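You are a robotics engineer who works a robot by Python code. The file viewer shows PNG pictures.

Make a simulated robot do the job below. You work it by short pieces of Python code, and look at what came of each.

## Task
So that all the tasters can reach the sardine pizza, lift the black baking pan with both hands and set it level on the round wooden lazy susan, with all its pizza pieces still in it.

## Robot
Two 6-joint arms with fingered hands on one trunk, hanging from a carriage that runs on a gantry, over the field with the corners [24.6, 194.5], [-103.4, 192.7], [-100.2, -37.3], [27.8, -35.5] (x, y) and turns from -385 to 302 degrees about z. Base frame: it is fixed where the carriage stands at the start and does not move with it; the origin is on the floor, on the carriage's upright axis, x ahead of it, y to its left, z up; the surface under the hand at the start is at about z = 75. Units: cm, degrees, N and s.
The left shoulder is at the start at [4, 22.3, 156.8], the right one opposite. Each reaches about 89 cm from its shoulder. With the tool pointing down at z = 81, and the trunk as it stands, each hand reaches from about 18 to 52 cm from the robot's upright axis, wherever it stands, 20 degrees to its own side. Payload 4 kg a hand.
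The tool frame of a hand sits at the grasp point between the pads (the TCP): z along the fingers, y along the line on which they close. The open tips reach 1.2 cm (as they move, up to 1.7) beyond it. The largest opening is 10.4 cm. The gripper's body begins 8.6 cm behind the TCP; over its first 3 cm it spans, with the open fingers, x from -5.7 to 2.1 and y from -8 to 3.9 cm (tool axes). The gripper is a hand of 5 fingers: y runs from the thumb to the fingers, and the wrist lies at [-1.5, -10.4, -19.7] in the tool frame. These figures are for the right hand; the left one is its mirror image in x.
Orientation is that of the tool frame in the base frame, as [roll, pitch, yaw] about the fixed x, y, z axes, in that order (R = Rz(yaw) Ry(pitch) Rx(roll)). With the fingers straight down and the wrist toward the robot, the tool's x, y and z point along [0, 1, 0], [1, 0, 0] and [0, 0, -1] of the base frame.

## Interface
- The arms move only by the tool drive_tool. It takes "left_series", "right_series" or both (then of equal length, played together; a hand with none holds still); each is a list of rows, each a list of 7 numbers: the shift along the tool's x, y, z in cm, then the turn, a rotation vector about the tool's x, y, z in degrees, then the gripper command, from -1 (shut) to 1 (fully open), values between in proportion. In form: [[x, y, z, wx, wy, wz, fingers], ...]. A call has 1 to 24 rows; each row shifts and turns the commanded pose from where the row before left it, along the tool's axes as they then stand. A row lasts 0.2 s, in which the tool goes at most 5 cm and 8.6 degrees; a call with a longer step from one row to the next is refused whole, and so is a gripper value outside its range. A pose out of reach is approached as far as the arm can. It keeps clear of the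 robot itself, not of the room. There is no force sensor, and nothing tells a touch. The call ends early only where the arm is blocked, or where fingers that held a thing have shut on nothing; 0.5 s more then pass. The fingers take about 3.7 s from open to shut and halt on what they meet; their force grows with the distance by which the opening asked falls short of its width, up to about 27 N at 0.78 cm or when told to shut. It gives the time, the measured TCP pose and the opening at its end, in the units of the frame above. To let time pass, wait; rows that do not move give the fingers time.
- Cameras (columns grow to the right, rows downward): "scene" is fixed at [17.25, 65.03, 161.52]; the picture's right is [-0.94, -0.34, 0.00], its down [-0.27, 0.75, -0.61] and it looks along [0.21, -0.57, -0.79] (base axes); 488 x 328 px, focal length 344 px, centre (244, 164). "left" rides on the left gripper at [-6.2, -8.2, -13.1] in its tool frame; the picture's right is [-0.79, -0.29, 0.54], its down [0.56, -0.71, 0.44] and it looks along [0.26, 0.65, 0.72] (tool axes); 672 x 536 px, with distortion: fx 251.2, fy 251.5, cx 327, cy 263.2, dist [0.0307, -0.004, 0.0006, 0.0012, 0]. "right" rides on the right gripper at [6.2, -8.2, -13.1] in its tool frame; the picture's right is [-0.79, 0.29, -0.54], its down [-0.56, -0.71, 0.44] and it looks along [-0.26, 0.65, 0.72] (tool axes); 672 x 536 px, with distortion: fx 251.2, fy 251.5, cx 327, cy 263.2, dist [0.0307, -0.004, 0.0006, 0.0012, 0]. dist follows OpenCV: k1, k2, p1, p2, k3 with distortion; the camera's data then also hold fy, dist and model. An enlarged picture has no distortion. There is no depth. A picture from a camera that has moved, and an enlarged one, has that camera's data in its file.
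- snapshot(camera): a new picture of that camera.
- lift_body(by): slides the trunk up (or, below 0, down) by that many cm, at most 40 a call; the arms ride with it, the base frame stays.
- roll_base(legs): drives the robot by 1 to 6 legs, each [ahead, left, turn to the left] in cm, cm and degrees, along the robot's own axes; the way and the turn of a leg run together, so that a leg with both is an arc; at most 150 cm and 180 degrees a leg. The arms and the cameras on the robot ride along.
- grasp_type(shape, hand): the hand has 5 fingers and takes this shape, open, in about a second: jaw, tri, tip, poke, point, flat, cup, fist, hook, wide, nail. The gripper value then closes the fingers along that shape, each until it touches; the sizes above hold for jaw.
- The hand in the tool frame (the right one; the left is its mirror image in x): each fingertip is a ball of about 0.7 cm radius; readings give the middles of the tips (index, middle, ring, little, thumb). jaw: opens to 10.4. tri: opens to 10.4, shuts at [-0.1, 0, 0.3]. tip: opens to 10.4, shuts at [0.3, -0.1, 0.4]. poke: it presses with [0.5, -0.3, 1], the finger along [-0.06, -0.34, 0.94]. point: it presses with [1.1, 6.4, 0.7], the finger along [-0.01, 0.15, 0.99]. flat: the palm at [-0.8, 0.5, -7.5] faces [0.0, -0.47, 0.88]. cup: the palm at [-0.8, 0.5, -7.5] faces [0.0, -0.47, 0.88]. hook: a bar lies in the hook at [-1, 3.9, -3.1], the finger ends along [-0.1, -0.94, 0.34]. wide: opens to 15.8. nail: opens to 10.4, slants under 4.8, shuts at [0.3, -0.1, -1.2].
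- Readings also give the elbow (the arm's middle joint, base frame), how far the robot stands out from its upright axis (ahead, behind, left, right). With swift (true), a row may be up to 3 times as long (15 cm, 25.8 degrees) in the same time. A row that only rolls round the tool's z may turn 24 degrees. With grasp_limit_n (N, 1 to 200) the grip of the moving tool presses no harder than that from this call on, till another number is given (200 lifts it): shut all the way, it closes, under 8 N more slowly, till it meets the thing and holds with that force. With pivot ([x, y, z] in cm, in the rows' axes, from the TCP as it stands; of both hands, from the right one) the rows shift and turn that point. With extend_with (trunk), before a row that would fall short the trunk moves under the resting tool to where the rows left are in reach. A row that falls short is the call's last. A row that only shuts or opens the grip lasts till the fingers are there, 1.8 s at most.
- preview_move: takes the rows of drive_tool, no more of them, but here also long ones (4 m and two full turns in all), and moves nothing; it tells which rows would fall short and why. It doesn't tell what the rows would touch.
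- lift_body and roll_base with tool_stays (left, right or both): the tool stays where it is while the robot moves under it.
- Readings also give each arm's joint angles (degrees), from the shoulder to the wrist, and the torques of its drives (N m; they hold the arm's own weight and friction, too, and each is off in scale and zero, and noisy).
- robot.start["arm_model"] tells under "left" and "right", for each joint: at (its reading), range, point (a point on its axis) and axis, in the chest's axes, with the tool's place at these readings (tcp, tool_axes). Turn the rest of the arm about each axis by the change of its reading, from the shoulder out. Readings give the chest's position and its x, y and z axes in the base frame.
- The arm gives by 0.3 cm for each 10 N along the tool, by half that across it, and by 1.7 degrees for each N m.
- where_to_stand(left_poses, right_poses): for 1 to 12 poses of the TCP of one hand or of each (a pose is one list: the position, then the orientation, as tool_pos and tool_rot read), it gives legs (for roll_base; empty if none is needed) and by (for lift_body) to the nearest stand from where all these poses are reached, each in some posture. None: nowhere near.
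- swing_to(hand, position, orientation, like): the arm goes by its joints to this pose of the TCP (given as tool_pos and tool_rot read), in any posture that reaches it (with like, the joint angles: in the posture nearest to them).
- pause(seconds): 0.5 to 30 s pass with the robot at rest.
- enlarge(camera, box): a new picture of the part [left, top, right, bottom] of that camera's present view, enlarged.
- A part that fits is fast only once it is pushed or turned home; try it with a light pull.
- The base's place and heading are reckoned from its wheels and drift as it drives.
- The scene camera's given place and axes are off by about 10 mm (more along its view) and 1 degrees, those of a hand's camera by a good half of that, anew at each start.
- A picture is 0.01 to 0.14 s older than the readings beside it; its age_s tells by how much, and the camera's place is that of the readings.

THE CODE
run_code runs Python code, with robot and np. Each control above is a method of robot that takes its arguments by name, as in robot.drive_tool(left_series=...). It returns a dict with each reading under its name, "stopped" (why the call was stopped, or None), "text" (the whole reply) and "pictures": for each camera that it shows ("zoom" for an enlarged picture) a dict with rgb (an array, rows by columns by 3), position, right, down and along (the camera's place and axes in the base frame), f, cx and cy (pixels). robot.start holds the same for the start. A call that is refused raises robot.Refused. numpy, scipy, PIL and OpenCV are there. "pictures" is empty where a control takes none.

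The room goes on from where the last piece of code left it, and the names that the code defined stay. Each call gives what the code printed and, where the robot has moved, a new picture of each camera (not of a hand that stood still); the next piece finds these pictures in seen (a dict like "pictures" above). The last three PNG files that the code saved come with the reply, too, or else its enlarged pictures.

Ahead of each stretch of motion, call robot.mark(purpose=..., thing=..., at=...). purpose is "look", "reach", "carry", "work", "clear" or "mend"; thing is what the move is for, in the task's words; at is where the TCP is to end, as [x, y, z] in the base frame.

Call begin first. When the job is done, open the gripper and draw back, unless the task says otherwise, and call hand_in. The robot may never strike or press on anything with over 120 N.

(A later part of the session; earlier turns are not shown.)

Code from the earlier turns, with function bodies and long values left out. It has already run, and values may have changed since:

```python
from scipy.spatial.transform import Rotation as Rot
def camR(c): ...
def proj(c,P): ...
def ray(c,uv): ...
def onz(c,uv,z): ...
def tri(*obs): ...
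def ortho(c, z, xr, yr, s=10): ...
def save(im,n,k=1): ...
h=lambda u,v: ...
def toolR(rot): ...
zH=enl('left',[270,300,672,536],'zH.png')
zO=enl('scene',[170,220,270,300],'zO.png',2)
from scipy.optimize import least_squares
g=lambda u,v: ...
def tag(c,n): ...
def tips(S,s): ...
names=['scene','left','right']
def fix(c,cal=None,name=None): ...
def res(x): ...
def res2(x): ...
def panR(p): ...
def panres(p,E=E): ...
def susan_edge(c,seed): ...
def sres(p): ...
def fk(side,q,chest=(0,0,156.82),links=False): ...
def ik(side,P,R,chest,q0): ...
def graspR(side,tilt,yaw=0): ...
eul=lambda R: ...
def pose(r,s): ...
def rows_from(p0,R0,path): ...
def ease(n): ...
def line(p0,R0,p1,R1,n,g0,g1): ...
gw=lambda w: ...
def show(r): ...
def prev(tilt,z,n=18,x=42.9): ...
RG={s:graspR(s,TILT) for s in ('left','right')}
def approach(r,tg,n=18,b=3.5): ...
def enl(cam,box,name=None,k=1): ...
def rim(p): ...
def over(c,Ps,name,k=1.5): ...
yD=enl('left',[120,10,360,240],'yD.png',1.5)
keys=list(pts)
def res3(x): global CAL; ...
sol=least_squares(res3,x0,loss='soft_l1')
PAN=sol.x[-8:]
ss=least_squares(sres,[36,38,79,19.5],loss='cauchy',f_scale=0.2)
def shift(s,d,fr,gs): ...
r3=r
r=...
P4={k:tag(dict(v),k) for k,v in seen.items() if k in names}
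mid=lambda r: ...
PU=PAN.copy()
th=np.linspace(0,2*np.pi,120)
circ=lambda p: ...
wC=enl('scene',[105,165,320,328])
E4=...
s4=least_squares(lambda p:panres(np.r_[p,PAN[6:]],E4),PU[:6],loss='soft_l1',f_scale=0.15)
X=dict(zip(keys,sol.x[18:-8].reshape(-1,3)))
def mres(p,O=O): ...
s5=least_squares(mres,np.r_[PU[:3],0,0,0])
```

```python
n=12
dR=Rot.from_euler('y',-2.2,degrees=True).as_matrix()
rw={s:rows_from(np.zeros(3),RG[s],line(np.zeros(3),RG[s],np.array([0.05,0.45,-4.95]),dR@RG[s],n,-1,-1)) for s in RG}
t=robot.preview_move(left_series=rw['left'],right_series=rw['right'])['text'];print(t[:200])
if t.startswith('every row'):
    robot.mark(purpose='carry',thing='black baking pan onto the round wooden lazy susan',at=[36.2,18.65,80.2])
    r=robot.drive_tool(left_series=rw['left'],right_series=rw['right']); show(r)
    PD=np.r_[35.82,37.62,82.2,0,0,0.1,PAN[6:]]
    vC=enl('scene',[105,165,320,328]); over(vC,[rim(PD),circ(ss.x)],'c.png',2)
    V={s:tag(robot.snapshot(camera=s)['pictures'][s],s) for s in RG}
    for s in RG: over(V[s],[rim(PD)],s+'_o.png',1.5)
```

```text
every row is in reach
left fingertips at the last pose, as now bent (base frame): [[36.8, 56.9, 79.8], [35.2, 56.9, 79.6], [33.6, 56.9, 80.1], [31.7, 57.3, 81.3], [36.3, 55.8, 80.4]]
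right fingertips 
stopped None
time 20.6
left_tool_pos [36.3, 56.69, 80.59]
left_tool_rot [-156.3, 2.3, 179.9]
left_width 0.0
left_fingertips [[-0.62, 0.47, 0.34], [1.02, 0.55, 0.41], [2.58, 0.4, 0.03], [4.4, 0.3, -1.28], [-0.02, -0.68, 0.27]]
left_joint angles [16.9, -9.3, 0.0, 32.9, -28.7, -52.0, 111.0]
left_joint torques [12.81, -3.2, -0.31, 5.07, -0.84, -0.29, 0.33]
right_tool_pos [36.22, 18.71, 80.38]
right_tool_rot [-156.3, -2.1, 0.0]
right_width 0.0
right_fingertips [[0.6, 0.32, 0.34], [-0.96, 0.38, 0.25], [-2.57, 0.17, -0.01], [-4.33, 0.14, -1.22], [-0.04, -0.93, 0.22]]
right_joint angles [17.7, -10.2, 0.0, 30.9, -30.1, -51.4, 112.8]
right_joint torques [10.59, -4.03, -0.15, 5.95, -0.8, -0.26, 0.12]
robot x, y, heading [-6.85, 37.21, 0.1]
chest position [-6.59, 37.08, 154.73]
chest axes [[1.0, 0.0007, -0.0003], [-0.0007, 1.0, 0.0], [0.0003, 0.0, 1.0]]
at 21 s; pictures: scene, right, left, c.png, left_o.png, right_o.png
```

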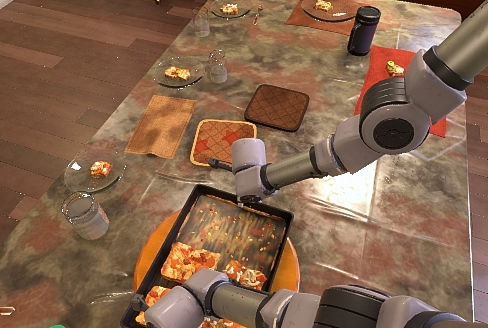

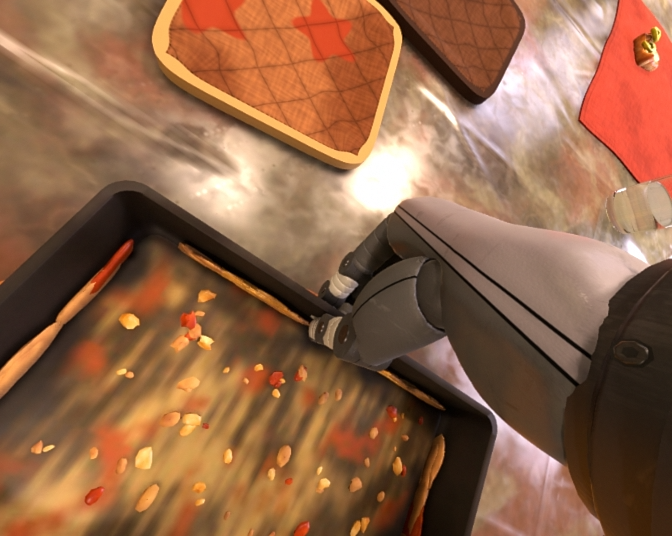

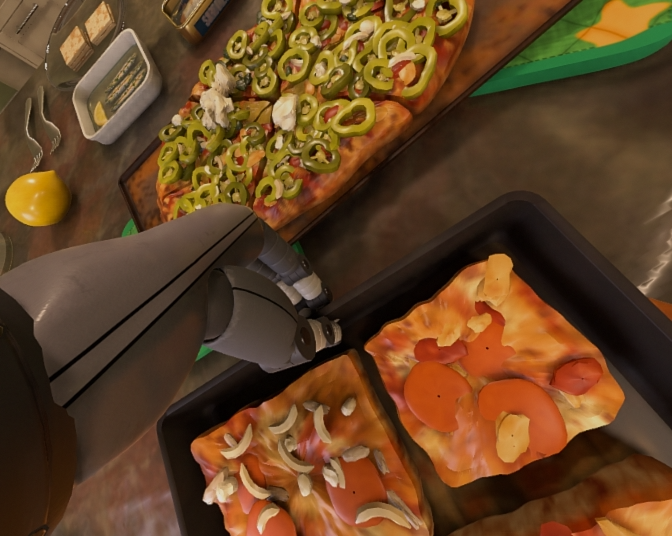

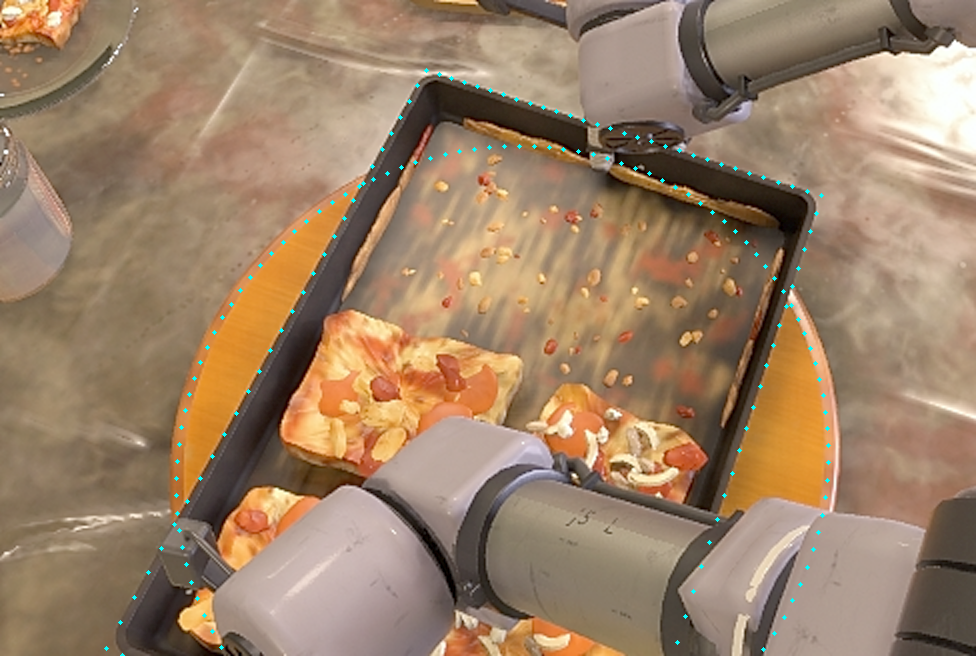

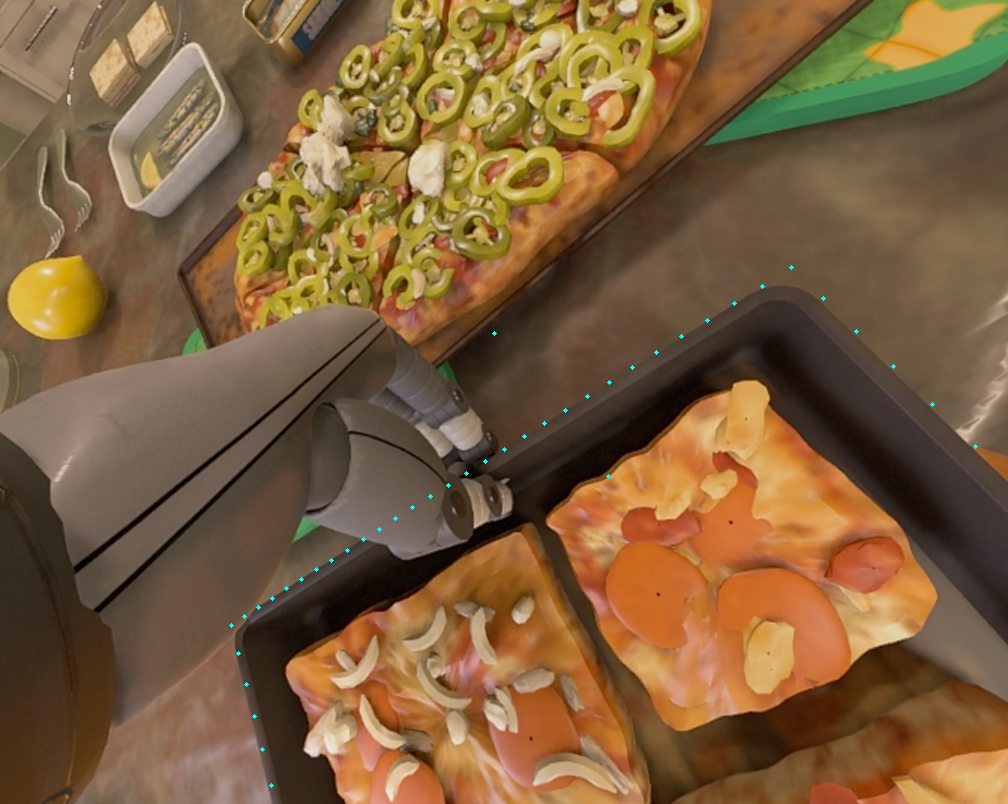

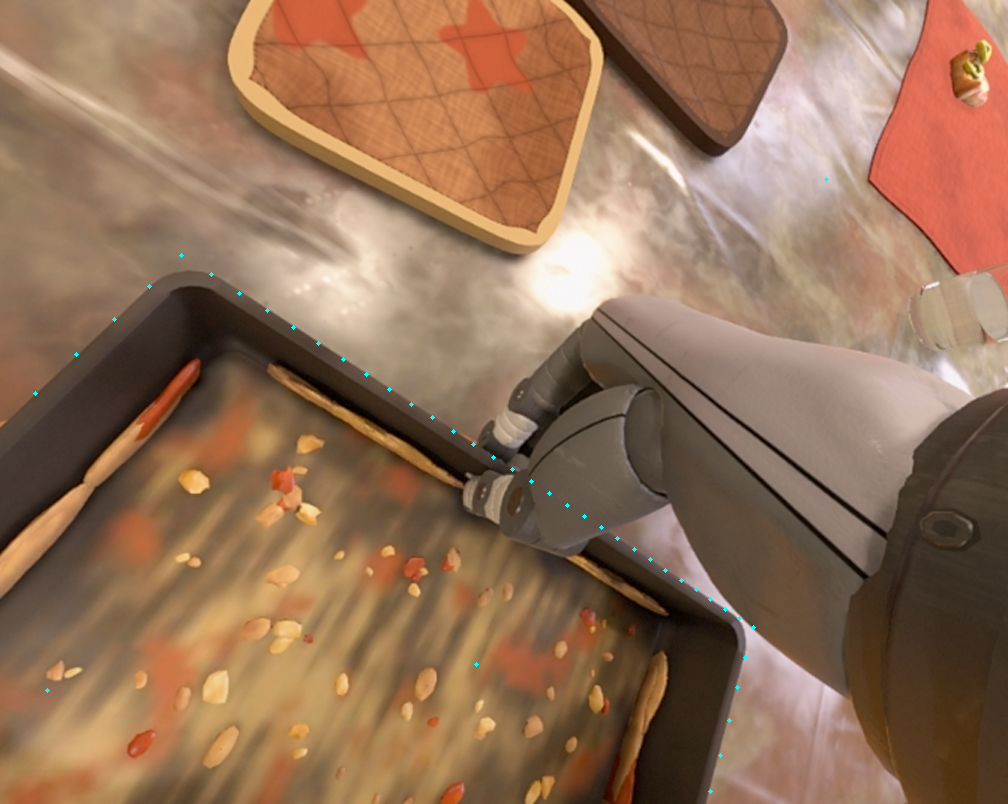

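```python
rw={}
for s,sg,o in (('left',1,0.8),('right',-1,0.4)):
    R=dR@RG[s]
    path=[(np.array([0,sg*o*f,0]),R,gw(2.4)) for f in (0.03,0.28,0.6,0.9,1)]
    n=14
    for e in ease(n):
        z=17*e; u=np.clip((z-3.5)/13.5,0,1)
        path.append((np.array([-2*u,sg*(o+8*u),z]),R,gw(2.4) if z<4.5 else gw(7)))
    rw[s]=rows_from(np.zeros(3),R,path)
t=robot.preview_move(left_series=rw['left'],right_series=rw['right'])['text'];print(t[:300])
if t.startswith('every row'):
    robot.mark(purpose='clear',thing='black baking pan',at=[34.2,10.3,97.3])
    r=robot.drive_tool(left_series=rw['left'],right_series=rw['right']); show(r)
    vC=enl('scene',[105,165,320,328]); over(vC,[rim(PD),circ(ss.x)],'c.png',2)
    V={s:tag(robot.snapshot(camera=s)['pictures'][s],s) for s in RG}
    for s in RG: over(V[s],[rim(PD)],s+'_o.png',1.5)
```

```text
every row is in reach
left fingertips at the last pose, as now bent (base frame): [[34.7, 65.6, 96.9], [33.1, 65.7, 96.7], [31.5, 65.7, 97.1], [29.7, 66.1, 98.3], [34.1, 64.5, 97.4]]
right fingertips at the last pose, as now bent (base frame): [[34.8, 10.1, 96.8], [33.2, 10.0, 96.9], [31.6, 10.1, 97
stopped None
time 26.6
left_tool_pos [34.08, 65.23, 97.26]
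left_tool_rot [-156.2, 2.2, 179.9]
left_width 6.89
left_fingertips [[-0.92, 4.34, 0.46], [1.03, 4.15, 0.41], [2.96, 4.22, -0.06], [5.16, 4.21, -1.18], [0.01, -4.23, 0.28]]
left_joint angles [0.8, -2.9, 0.0, 90.4, -16.1, -89.0, 90.1]
left_joint torques [9.06, -1.15, -0.48, 6.07, -1.09, -0.09, 0.08]
right_tool_pos [34.19, 10.4, 97.17]
right_tool_rot [-156.3, -2.1, 0.0]
right_width 7.21
right_fingertips [[0.91, 4.12, 0.51], [-1.02, 4.19, 0.35], [-3.04, 4.2, 0.04], [-5.15, 3.82, -1.05], [-0.01, -4.33, 0.27]]
right_joint angles [0.9, -4.9, 0.0, 89.9, -18.1, -88.7, 90.3]
right_joint torques [7.64, -1.42, 0.07, 7.52, -1.05, -0.09, 0.01]
robot x, y, heading [-6.85, 37.21, 0.1]
chest position [-6.57, 37.07, 154.71]
chest axes [[1.0, 0.0007, 0.0], [-0.0007, 1.0, -0.0001], [0.0, 0.0001, 1.0]]
at 27 s; pictures: scene, right, left, c.png, left_o.png, right_o.png
```

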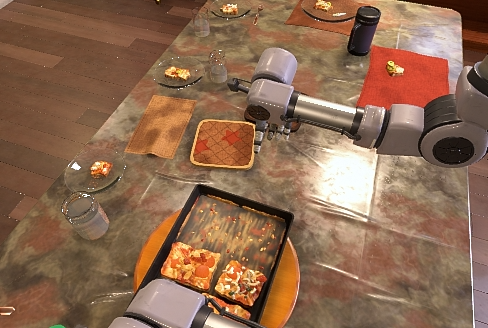

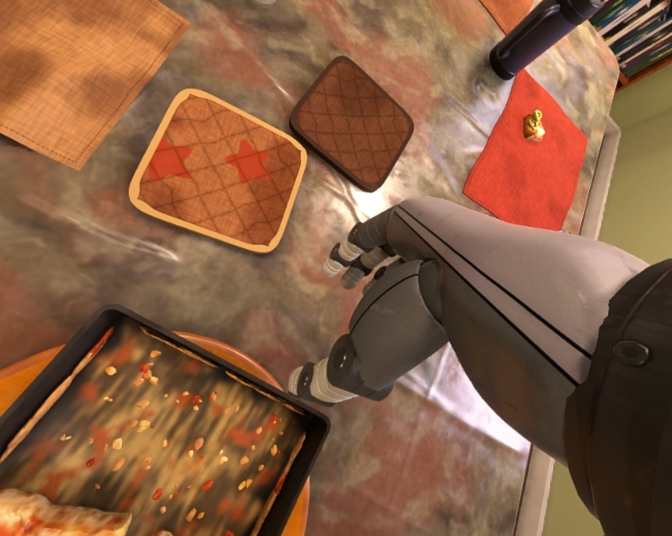

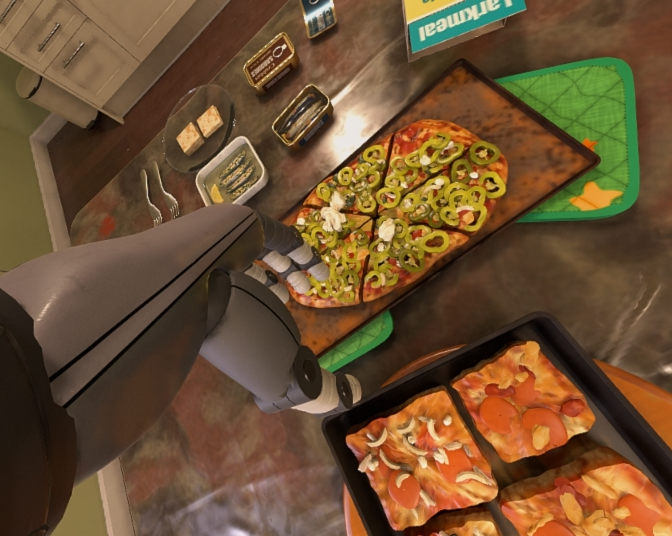

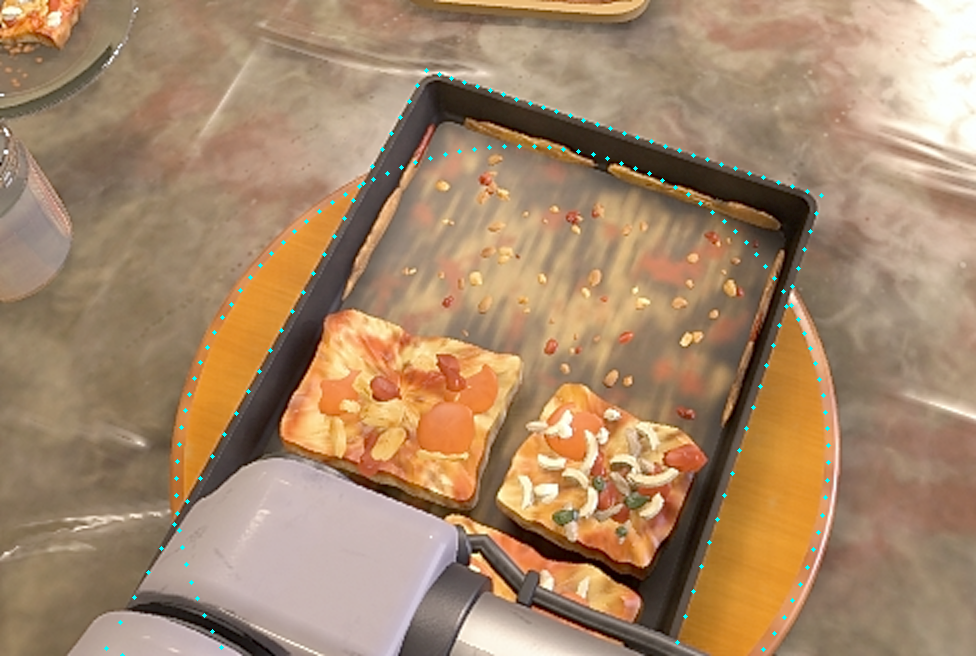

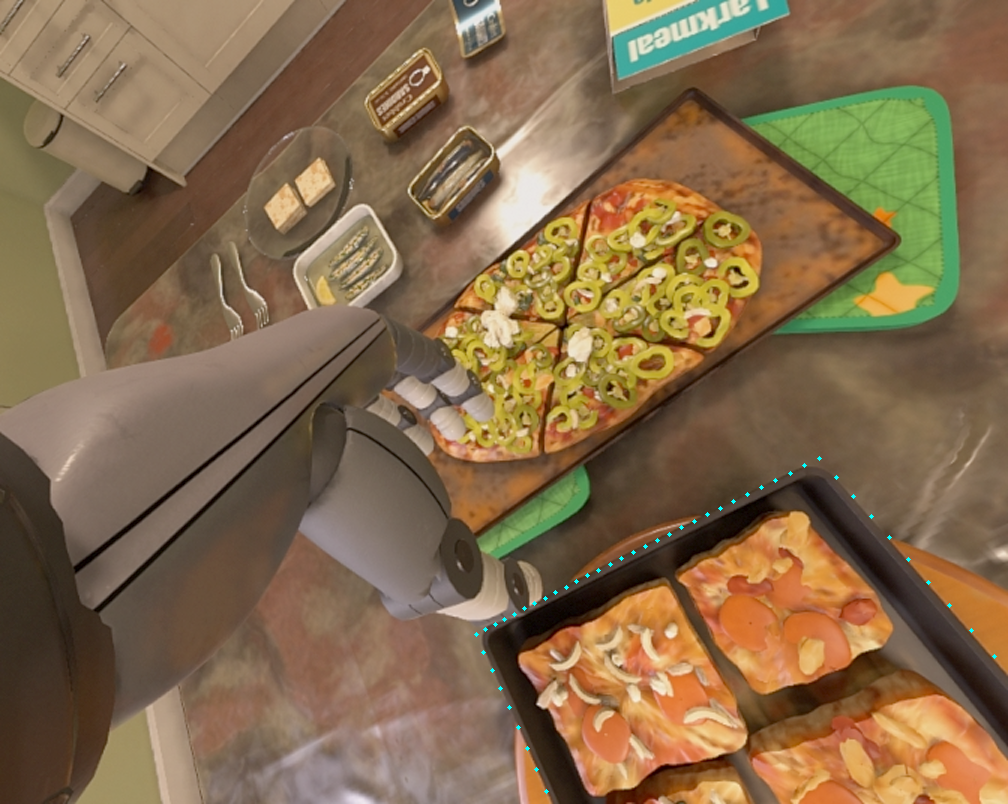

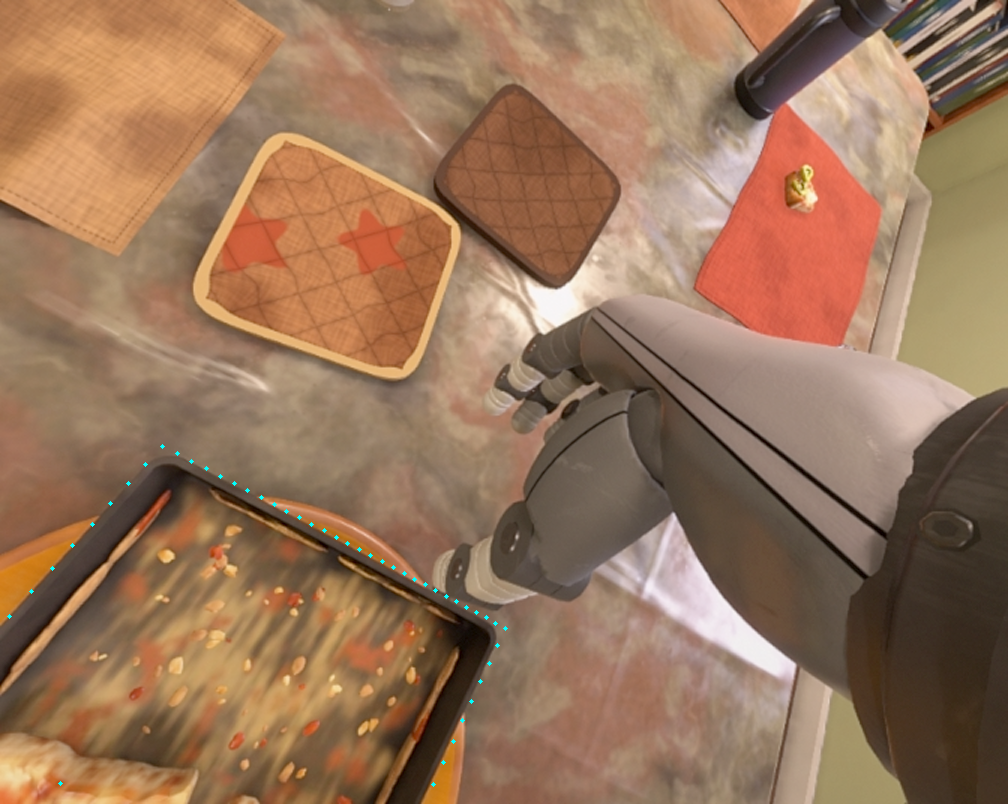

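Request:
hand_in()

```text
Handed in.
```

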